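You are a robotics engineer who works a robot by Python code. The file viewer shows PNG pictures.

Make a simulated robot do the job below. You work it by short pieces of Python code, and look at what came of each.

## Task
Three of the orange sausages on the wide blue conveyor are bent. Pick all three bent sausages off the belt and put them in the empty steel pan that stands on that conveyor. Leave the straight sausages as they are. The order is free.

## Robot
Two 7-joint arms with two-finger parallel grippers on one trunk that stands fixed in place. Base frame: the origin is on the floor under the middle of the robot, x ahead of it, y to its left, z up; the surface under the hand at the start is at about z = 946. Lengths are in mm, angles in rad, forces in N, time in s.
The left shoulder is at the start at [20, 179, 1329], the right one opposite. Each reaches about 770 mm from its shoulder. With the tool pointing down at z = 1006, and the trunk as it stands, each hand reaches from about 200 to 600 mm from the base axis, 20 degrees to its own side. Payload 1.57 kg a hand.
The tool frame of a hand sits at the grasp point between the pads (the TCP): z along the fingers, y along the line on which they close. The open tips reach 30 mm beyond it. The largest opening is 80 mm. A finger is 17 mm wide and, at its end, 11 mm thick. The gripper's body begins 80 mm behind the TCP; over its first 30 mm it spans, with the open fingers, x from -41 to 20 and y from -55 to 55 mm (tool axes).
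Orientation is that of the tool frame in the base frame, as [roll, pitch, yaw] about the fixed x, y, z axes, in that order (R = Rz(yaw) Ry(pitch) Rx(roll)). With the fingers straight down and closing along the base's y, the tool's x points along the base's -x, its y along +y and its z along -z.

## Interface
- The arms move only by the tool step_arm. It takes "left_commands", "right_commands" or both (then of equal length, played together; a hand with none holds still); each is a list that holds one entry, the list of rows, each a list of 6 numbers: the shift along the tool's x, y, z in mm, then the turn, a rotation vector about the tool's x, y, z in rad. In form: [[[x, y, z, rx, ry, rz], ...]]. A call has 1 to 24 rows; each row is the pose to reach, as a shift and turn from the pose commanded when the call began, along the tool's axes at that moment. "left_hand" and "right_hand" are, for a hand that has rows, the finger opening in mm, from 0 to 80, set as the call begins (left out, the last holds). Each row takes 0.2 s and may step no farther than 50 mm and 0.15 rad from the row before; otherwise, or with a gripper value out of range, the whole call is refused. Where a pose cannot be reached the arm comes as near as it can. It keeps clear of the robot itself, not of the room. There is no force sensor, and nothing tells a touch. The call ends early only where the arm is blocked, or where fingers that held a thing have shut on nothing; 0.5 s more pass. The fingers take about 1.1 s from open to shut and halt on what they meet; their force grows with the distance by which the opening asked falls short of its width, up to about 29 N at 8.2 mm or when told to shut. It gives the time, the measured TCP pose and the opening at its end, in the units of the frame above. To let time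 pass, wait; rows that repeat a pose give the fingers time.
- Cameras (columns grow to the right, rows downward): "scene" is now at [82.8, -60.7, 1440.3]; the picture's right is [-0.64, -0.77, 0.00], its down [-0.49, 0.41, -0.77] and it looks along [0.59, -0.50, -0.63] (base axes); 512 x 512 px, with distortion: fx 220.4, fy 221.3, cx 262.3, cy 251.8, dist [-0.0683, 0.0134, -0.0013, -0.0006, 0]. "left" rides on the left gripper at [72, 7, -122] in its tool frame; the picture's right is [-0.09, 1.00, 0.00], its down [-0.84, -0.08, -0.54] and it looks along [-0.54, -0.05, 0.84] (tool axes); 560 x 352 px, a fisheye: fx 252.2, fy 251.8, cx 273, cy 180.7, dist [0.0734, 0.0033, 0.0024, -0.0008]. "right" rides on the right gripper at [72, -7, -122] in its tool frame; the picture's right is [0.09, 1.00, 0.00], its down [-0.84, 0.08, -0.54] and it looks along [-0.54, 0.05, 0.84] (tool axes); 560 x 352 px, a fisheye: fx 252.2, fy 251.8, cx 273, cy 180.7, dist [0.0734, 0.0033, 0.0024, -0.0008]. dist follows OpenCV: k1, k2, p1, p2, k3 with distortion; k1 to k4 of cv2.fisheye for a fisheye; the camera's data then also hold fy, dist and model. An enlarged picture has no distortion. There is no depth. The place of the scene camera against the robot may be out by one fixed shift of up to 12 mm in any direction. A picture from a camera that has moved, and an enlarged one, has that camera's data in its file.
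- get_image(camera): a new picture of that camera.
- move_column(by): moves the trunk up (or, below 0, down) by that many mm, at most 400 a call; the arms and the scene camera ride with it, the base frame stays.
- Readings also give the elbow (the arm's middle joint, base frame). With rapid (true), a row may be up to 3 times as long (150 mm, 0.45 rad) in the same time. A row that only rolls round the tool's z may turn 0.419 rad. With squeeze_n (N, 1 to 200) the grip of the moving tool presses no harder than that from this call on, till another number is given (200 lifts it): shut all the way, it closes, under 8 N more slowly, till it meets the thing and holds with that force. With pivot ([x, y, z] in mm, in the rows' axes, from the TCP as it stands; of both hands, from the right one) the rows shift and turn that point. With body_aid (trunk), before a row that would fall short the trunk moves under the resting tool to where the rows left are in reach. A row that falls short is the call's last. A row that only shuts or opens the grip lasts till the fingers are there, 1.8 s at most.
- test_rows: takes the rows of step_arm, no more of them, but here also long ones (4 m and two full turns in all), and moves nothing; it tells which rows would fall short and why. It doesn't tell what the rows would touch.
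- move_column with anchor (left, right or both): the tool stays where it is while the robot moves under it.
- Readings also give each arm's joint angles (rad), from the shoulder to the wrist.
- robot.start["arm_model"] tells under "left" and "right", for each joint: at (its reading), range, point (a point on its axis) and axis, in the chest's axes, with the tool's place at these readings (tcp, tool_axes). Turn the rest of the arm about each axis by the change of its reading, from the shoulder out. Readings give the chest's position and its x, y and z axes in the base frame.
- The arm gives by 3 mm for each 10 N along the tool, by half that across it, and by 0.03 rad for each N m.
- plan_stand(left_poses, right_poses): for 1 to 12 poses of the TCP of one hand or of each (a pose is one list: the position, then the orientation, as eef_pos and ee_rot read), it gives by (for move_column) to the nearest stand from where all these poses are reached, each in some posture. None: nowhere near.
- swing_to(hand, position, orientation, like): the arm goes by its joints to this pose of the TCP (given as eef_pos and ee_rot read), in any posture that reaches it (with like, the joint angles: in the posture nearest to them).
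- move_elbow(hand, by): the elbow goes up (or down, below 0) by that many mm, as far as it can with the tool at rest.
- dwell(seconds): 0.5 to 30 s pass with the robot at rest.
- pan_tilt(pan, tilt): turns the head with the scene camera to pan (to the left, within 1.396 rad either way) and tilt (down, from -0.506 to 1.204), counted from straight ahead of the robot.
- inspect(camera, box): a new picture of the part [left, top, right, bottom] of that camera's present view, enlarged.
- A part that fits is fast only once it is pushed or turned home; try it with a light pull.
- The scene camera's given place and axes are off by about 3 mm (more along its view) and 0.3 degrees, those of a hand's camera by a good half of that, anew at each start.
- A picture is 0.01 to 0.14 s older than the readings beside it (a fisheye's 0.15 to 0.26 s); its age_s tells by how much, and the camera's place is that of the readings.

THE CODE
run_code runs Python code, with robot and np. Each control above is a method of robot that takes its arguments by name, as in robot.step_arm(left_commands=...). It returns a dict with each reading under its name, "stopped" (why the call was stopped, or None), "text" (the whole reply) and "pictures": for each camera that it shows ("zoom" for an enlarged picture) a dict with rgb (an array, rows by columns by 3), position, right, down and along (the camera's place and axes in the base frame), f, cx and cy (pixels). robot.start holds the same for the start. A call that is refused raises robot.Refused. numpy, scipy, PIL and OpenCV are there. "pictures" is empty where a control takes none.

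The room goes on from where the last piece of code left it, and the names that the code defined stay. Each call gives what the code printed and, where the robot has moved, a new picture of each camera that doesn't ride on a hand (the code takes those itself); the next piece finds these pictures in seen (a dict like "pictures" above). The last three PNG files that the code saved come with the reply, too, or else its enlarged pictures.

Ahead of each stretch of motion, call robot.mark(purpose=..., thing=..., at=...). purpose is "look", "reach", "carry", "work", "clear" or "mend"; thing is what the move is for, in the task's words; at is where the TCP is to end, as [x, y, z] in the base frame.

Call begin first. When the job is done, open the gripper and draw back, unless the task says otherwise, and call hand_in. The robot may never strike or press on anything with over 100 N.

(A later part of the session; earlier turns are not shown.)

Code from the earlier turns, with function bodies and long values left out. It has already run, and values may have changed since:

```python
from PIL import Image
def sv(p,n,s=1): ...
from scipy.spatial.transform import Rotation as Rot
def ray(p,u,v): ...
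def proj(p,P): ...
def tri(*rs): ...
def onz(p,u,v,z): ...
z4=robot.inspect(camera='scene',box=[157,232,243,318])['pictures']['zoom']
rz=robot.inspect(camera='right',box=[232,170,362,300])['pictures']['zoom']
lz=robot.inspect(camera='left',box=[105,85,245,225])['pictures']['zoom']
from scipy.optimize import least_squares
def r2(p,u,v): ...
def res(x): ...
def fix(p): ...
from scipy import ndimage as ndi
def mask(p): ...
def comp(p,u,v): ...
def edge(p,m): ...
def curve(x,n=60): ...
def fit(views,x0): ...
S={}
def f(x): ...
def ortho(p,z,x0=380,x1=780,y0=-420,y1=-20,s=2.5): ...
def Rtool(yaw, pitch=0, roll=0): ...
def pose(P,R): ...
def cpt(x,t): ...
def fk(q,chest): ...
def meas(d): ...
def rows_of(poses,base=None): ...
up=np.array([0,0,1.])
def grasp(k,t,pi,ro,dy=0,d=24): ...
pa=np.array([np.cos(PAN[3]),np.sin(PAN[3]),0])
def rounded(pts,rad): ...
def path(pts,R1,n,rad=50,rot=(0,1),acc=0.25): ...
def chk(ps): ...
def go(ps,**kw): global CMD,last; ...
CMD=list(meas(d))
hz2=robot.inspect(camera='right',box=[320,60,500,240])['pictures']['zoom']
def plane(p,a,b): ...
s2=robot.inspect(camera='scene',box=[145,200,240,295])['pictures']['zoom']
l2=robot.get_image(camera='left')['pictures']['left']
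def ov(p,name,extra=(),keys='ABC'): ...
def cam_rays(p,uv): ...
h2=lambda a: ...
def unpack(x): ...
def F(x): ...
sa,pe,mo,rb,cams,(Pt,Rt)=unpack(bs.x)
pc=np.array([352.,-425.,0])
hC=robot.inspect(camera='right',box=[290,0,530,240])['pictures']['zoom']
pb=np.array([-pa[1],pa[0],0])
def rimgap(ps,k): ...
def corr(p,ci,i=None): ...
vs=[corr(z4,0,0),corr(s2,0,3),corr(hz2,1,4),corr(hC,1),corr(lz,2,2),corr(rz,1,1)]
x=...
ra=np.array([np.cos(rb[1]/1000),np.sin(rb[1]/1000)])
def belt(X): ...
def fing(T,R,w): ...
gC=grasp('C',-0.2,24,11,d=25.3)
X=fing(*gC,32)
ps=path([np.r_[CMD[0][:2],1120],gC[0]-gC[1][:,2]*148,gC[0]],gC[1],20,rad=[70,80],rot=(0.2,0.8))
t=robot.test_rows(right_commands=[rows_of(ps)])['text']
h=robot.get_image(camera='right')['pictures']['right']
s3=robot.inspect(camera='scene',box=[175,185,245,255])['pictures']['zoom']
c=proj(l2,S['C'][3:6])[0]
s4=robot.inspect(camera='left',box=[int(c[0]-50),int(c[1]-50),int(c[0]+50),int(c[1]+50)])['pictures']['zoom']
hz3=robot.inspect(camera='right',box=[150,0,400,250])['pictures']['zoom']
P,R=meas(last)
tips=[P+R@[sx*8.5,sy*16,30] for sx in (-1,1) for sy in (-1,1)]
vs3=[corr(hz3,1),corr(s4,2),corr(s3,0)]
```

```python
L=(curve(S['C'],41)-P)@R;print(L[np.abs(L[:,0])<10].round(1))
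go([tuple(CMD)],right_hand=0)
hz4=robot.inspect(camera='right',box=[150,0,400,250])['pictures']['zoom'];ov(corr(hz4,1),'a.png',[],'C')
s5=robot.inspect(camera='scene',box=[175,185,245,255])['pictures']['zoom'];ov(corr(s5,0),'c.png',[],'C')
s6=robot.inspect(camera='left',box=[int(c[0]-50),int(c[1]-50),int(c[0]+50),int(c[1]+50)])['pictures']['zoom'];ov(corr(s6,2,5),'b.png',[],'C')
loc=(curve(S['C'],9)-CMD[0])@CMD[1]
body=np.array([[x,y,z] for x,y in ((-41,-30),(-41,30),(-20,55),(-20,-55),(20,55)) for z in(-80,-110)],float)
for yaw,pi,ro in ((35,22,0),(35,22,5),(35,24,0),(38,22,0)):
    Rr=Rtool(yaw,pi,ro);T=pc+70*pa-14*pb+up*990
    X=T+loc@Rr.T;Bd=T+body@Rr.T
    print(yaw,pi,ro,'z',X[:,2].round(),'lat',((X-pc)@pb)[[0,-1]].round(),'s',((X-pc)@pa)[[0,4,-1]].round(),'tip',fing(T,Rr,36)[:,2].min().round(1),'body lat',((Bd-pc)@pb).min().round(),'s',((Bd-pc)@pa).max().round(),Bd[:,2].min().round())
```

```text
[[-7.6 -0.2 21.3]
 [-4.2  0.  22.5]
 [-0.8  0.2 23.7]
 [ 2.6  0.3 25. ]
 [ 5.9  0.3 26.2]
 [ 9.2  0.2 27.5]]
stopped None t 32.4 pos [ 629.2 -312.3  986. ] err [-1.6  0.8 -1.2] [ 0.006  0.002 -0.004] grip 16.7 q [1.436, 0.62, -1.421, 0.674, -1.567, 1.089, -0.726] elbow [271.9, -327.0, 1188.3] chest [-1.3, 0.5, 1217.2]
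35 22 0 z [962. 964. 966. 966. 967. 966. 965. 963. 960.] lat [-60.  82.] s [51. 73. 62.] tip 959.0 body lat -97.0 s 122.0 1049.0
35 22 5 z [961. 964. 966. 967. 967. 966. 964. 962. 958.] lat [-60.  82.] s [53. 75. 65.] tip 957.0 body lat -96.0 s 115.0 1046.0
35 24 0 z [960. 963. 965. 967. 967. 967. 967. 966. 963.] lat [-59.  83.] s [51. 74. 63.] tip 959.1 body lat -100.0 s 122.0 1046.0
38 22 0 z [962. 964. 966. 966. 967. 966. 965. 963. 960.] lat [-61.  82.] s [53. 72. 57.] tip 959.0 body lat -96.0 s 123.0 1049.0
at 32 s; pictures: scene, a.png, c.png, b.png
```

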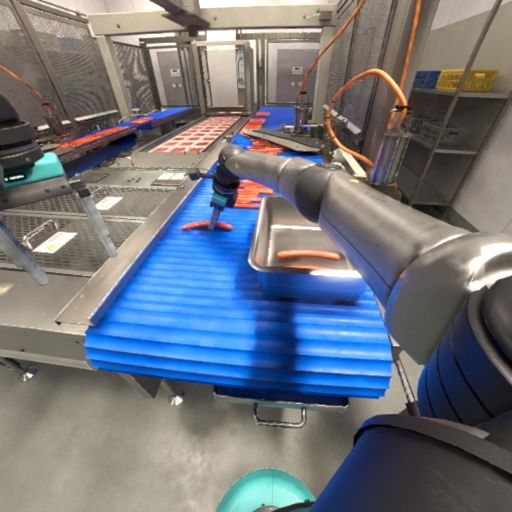

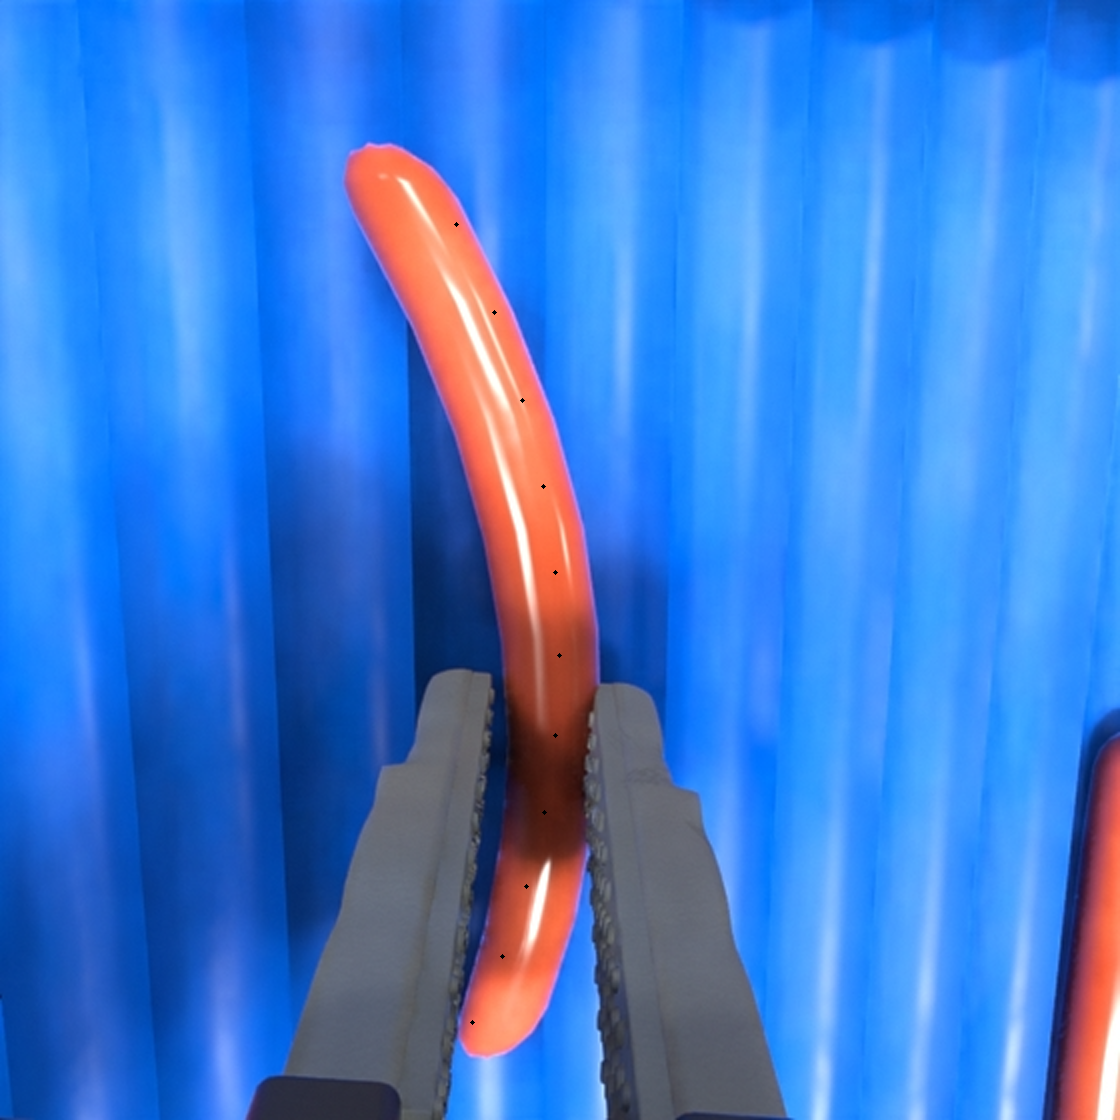

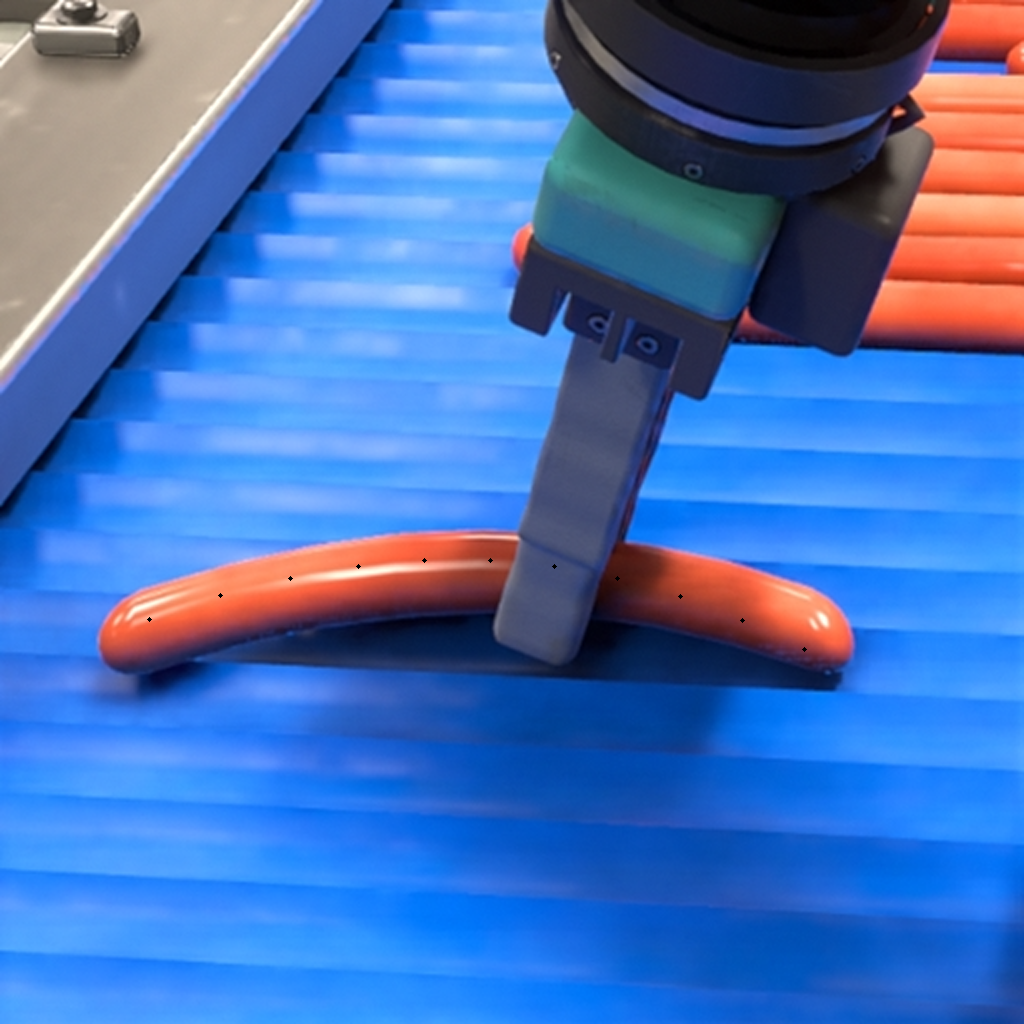

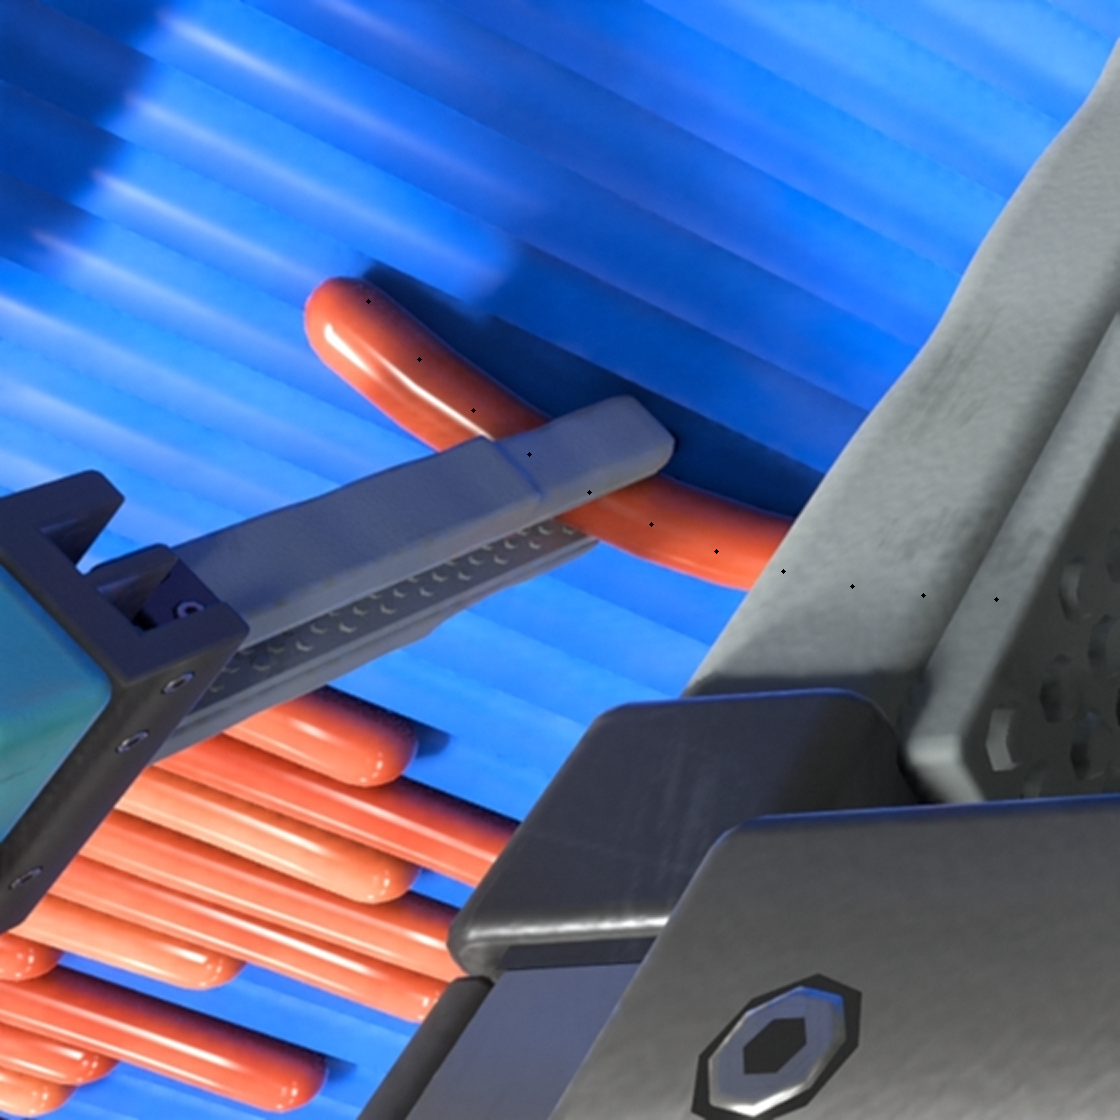

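```python
def edges_all(p,x):
    a=np.asarray(p['rgb']).astype(int)
    m=ndi.binary_fill_holes(ndi.binary_closing((a[...,0]>a[...,2]+10)&(a[...,0]>a[...,1]+20),iterations=2))
    lab,n=ndi.label(m);uv=proj(p,curve(x,21)).round().astype(int)
    ids={lab[v,u] for u,v in uv if 0<=u<lab.shape[1] and 0<=v<lab.shape[0] and lab[v,u]>0}
    return np.concatenate([edge(p,lab==i) for i in ids])
def fit2(ps_,x0):
    Rr=[(p['position'],np.array([ray(p,*q)[1] for q in edges_all(p,x0)])) for p in ps_]
    def f(x):
        C=curve(x,200);out=[]
        for o,D in Rr:
            V=C-o;out.append(np.sqrt(np.maximum(((V*V).sum(1)[None]-(D@V.T)**2).min(1),1e-9))-x[9])
        out.append([np.linalg.norm(x[:3]-x[3:6])-np.linalg.norm(x[6:9]-x[3:6])]);return np.concatenate(out)
    s=least_squares(f,x0,loss='soft_l1');return s.x,np.sqrt(np.mean(s.fun**2))
for v,(P_,R_) in (([corr(hz3,1),corr(s4,2,5),corr(s3,0)],(P,R)),([corr(hz4,1),corr(s6,2,5),corr(s5,0)],meas(last))):
    x,e=fit2(v,S['C']);print(x.round(1),round(e,2))
    L=(curve(x,41)-P_)@R_;print(L[np.abs(L[:,0])<10].round(1))
Cn=x
g=robot.inspect(camera='right',box=[235,115,310,190])['pictures']['zoom']
Image.fromarray((255*(np.asarray(g['rgb'])/255.)**0.55).astype(np.uint8)).resize((900,900),Image.LANCZOS).save('g.png')
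```

```text
[ 590.2 -337.8  957.4  652.4 -298.3  965.1  692.2 -237.6  955.2    7.6] 1.29
[[-9.4 -1.8 19.7]
 [-6.  -1.4 21. ]
 [-2.6 -1.2 22.3]
 [ 0.8 -0.9 23.6]
 [ 4.1 -0.8 24.9]
 [ 7.4 -0.8 26.3]]
[ 593.9 -343.5  957.8  652.3 -296.9  964.5  685.5 -230.7  958.     7.6] 1.25
[[-7.4  1.7 21.9]
 [-3.9  1.6 23.2]
 [-0.5  1.4 24.5]
 [ 2.9  1.1 25.8]
 [ 6.3  0.7 27.1]
 [ 9.7  0.2 28.4]]
at 32 s; pictures: g.png
```

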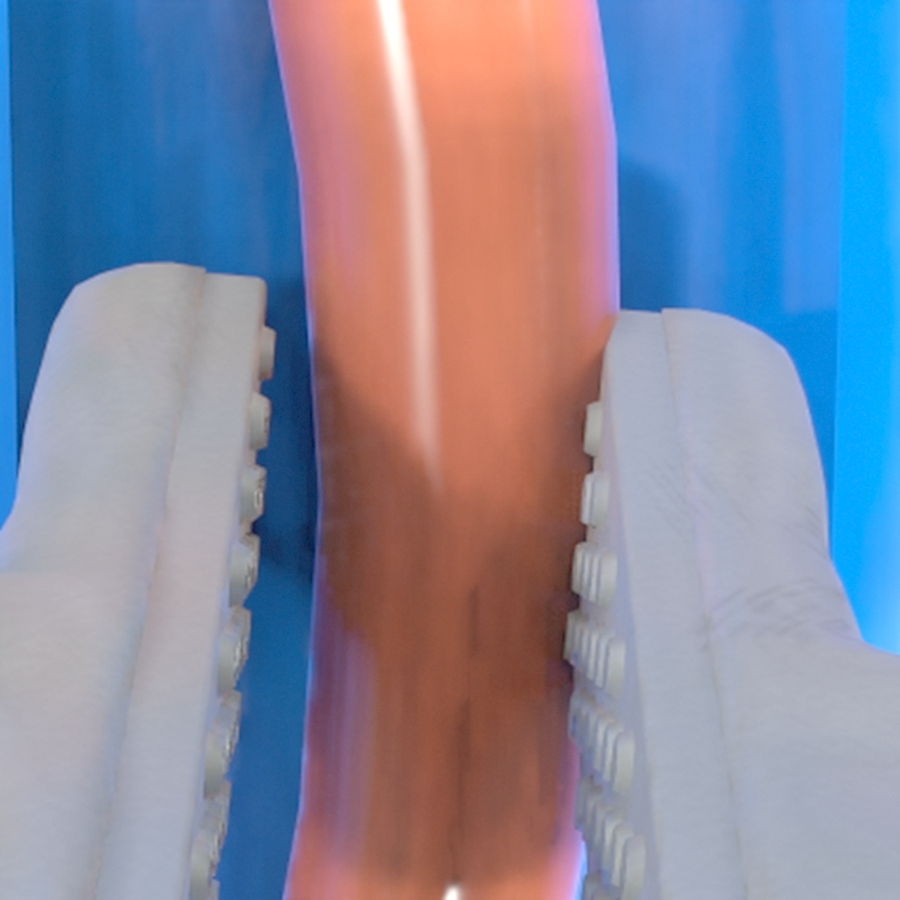

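```python
S['C']=Cn
RC=Rtool(32,23,2);PL=pc+66*pa-12*pb+up*993.5
loc=(curve(Cn,9)-meas(last)[0])@CMD[1];X=PL+loc@RC.T;Bd=PL+body@RC.T
print('z',X[:,2].round(),'lat',((X-pc)@pb)[[0,-1]].round(),'s',((X-pc)@pa)[[0,4,-1]].round(),'body lat',((Bd-pc)@pb).min().round(),'s',((Bd-pc)@pa).max().round(),Bd[:,2].min().round())
top=CMD[0]+np.array([-28,0,148])
ps=path([top,np.r_[PL[:2],1135],PL],RC,22,rad=[70,55],rot=(0.25,0.8))
print(chk(ps),rimgap(ps,'C'),max(np.linalg.norm(P_-210*R_[:,2]-[20,-179,1219]) for P_,R_ in ps));t=robot.test_rows(right_commands=[rows_of(ps)])['text'];print(t)
assert 'every row' in t and rimgap(ps,'C')>20 and X[:,2].min()>963
robot.mark(purpose='carry',thing='farthest bent sausage into the steel pan',at=PL.tolist())
go(ps)
h=robot.get_image(camera='right')['pictures']['right'];sv(h,'h.png',2)
s3=robot.inspect(camera='scene',box=[240,180,390,330])['pictures']['zoom'];sv(s3,'s.png',2)
```

```text
z [966. 968. 970. 971. 971. 971. 971. 970. 968.] lat [-58.  88.] s [52. 72. 58.] body lat -97.0 s 114.0 1050.0
(np.float64(31.3), 0.024) 19.0667955227402 546.9364213222951
every row is in reach
Traceback (most recent call last):
  File "code23", line 9, in <module>
    assert 'every row' in t and rimgap(ps,'C')>20 and X[:,2].min()>963
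           ^^^^^^^^^^^^^^^^^^^^^^^^^^^^^^^^^^^^^^^^^^^^^^^^^^^^^^^^^^^
AssertionError
at 32 s; pictures: scene
```

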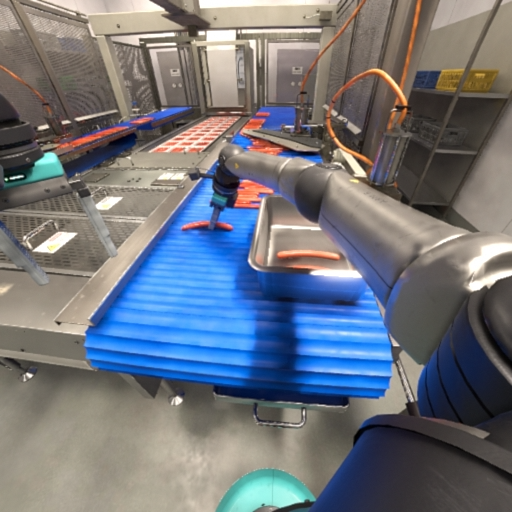

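```python
RC=Rtool(31,22,2);PL=pc+66*pa-16*pb+up*993
X=PL+loc@RC.T;Bd=PL+body@RC.T
print('z',X[:,2].round(),'lat',((X-pc)@pb)[[0,-1]].round(),'body lat',((Bd-pc)@pb).min().round())
ps=path([top,np.r_[PL[:2],1135],PL],RC,22,rad=[70,55],rot=(0.25,0.8))
t=robot.test_rows(right_commands=[rows_of(ps)])['text'];print(chk(ps),rimgap(ps,'C'),t)
assert 'every row' in t and rimgap(ps,'C')>20 and X[:,2].min()>963
robot.mark(purpose='carry',thing='farthest bent sausage into the steel pan',at=PL.tolist())
go(ps)
h=robot.get_image(camera='right')['pictures']['right'];sv(h,'h.png',2)
s3=robot.inspect(camera='scene',box=[240,180,390,330])['pictures']['zoom'];sv(s3,'s.png',2)
```

```text
z [967. 968. 969. 970. 970. 970. 969. 968. 966.] lat [-62.  83.] body lat -99.0
(np.float64(31.6), 0.025) 23.171559583598373 every row is in reach
stopped None t 37.3 pos [ 385.6 -480.9  990.7] err [-1.4  2.3 -2.3] [-0.001  0.009  0.005] grip 16.6 q [1.424, 1.557, -1.531, 1.489, -1.356, 1.145, -0.675] elbow [52.7, -470.1, 1213.8] chest [-0.5, -0.4, 1219.1]
at 37 s; pictures: scene, h.png, s.png
```

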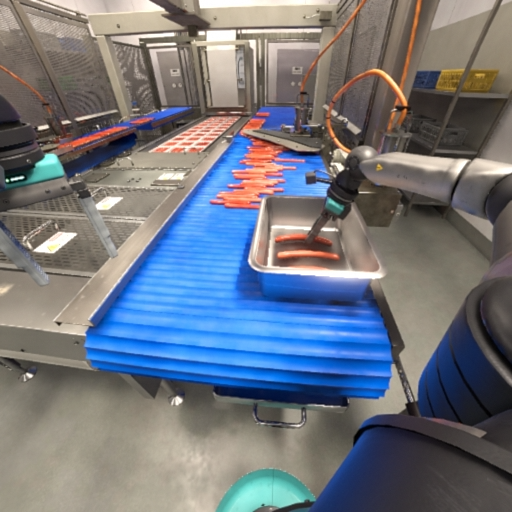

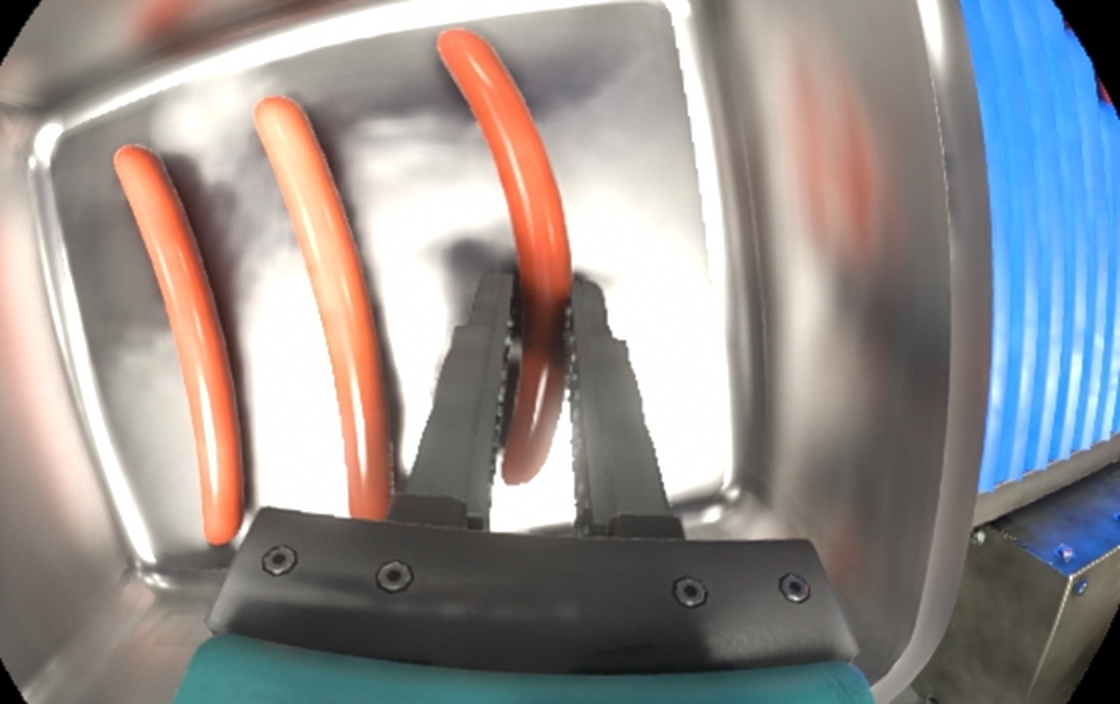

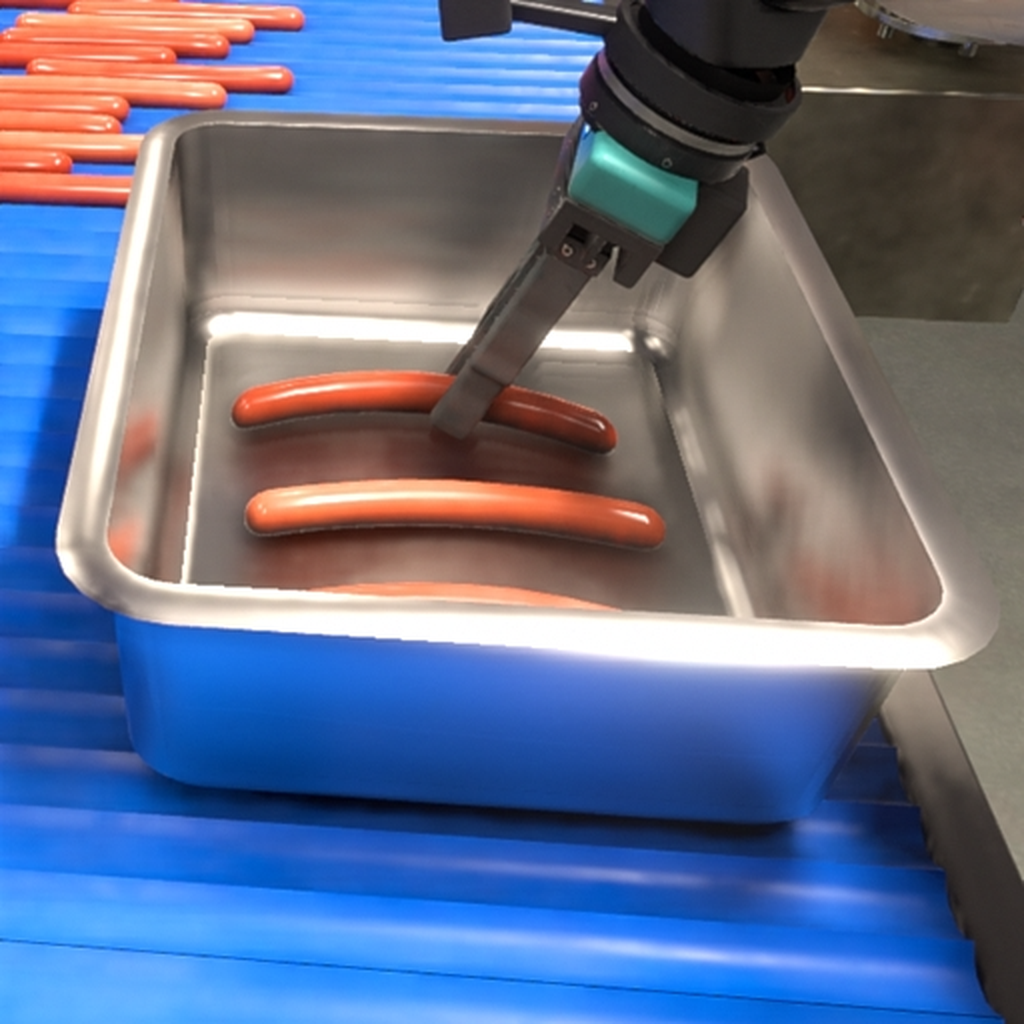

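```python
END=pc+20*pa-20*pb+up*1180
ps=path([CMD[0]+up*110,END],Rtool(31,12,0),9,rad=50,rot=(0.4,1),acc=0.3)
t=robot.test_rows(right_commands=[rows_of(ps)])['text'];print(chk(ps),t);assert 'every row' in t
robot.mark(purpose='clear',thing='third bent sausage in the steel pan',at=END.tolist())
go([tuple(CMD)],right_hand=40)
assert last['right_grip_width']>35
go(ps)
h=robot.get_image(camera='right')['pictures']['right'];sv(h,'h.png',2)
s3=robot.inspect(camera='scene',box=[240,180,390,330])['pictures']['zoom'];sv(s3,'s.png',2)
s7=robot.inspect(camera='scene',box=[195,110,315,230])['pictures']['zoom'];sv(s7,'t.png',2)
```

```text
(np.float64(31.0), 0.047) every row is in reach
stopped None t 38.0 pos [ 385.6 -480.7  990.6] err [-1.4  2.5 -2.4] [-0.001  0.01  -0.002] grip 39.3 q [1.422, 1.559, -1.531, 1.494, -1.36, 1.141, -0.663] elbow [52.7, -470.1, 1213.8] chest [-0.4, -0.5, 1219.1]
stopped None t 40.2 pos [ 351.6 -452.2 1179.3] err [-0.2  1.1 -0.7] [ 0.     0.004 -0.001] grip 39.3 q [1.806, 1.424, -1.257, 1.492, -1.477, 1.934, -0.422] elbow [85.5, -462.6, 1245.4] chest [-0.8, 0.8, 1220.6]
at 40 s; pictures: scene, h.png, s.png, t.png
```

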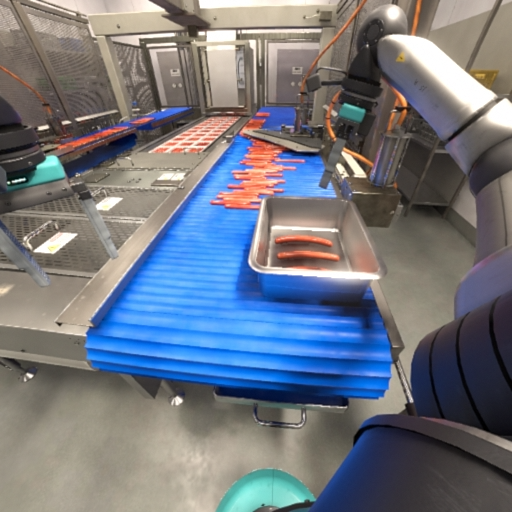

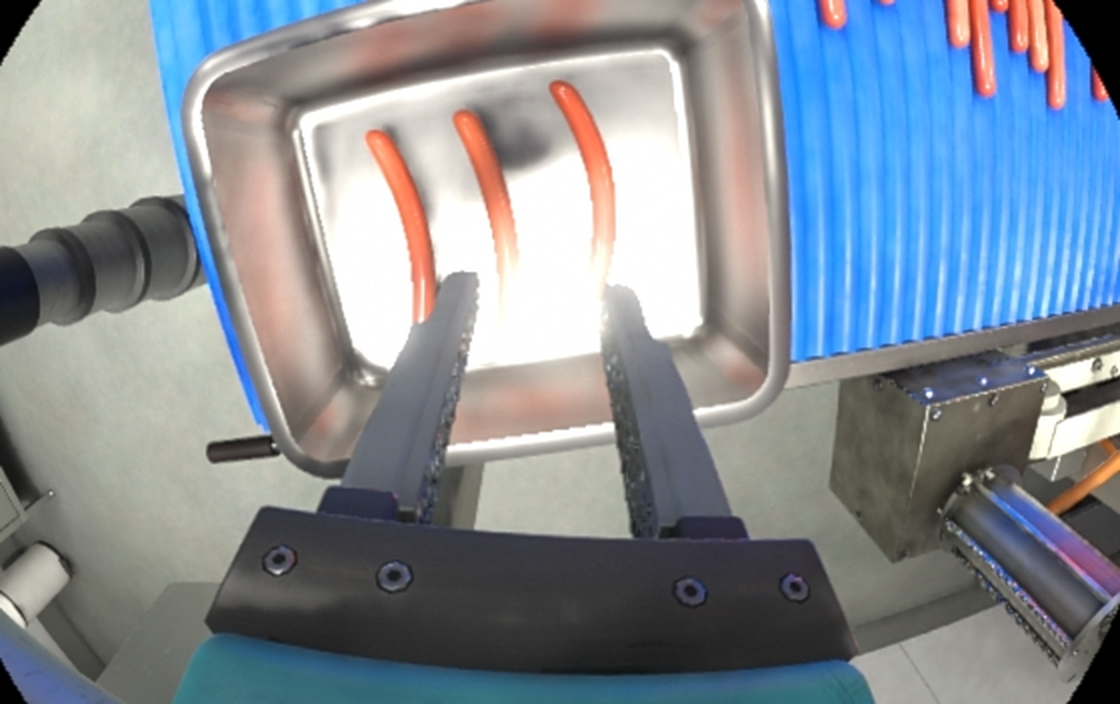

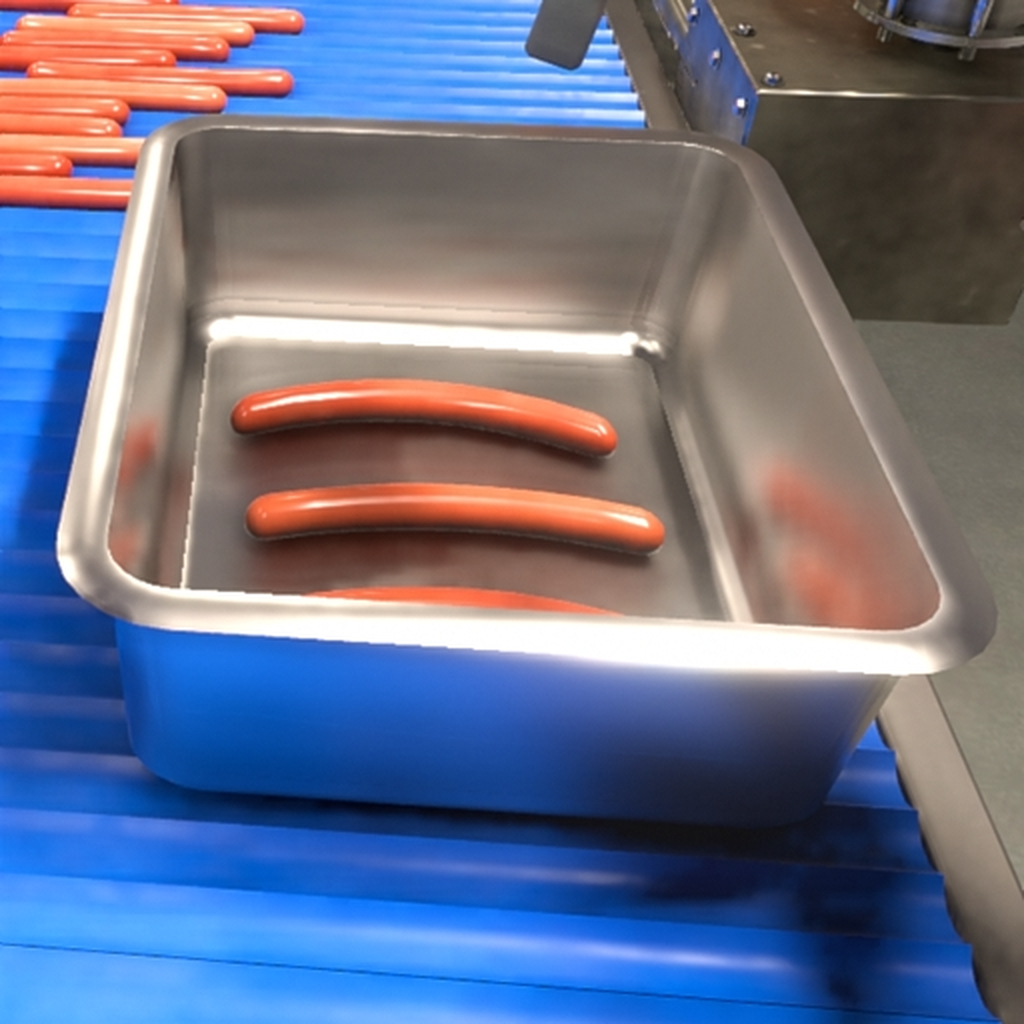

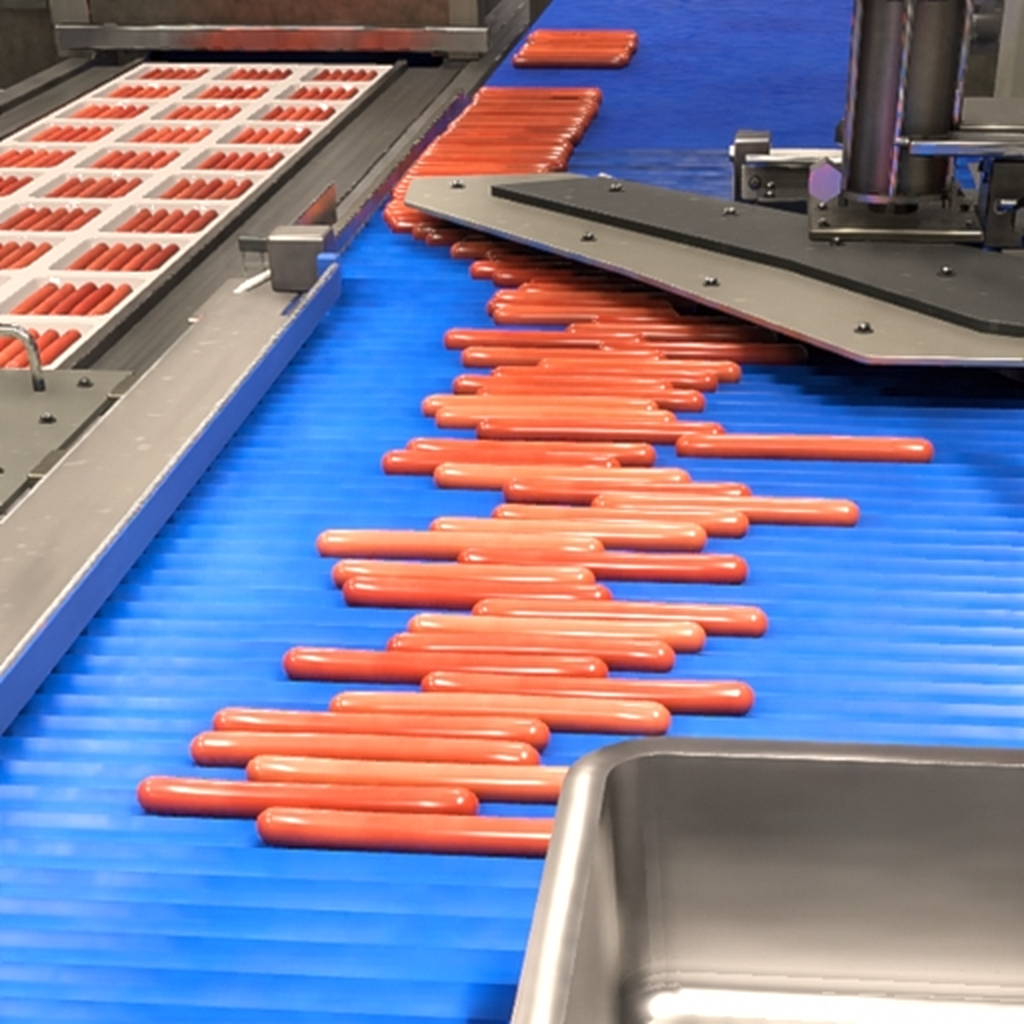

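Request:
hand_in()

```text
Handed in.
```

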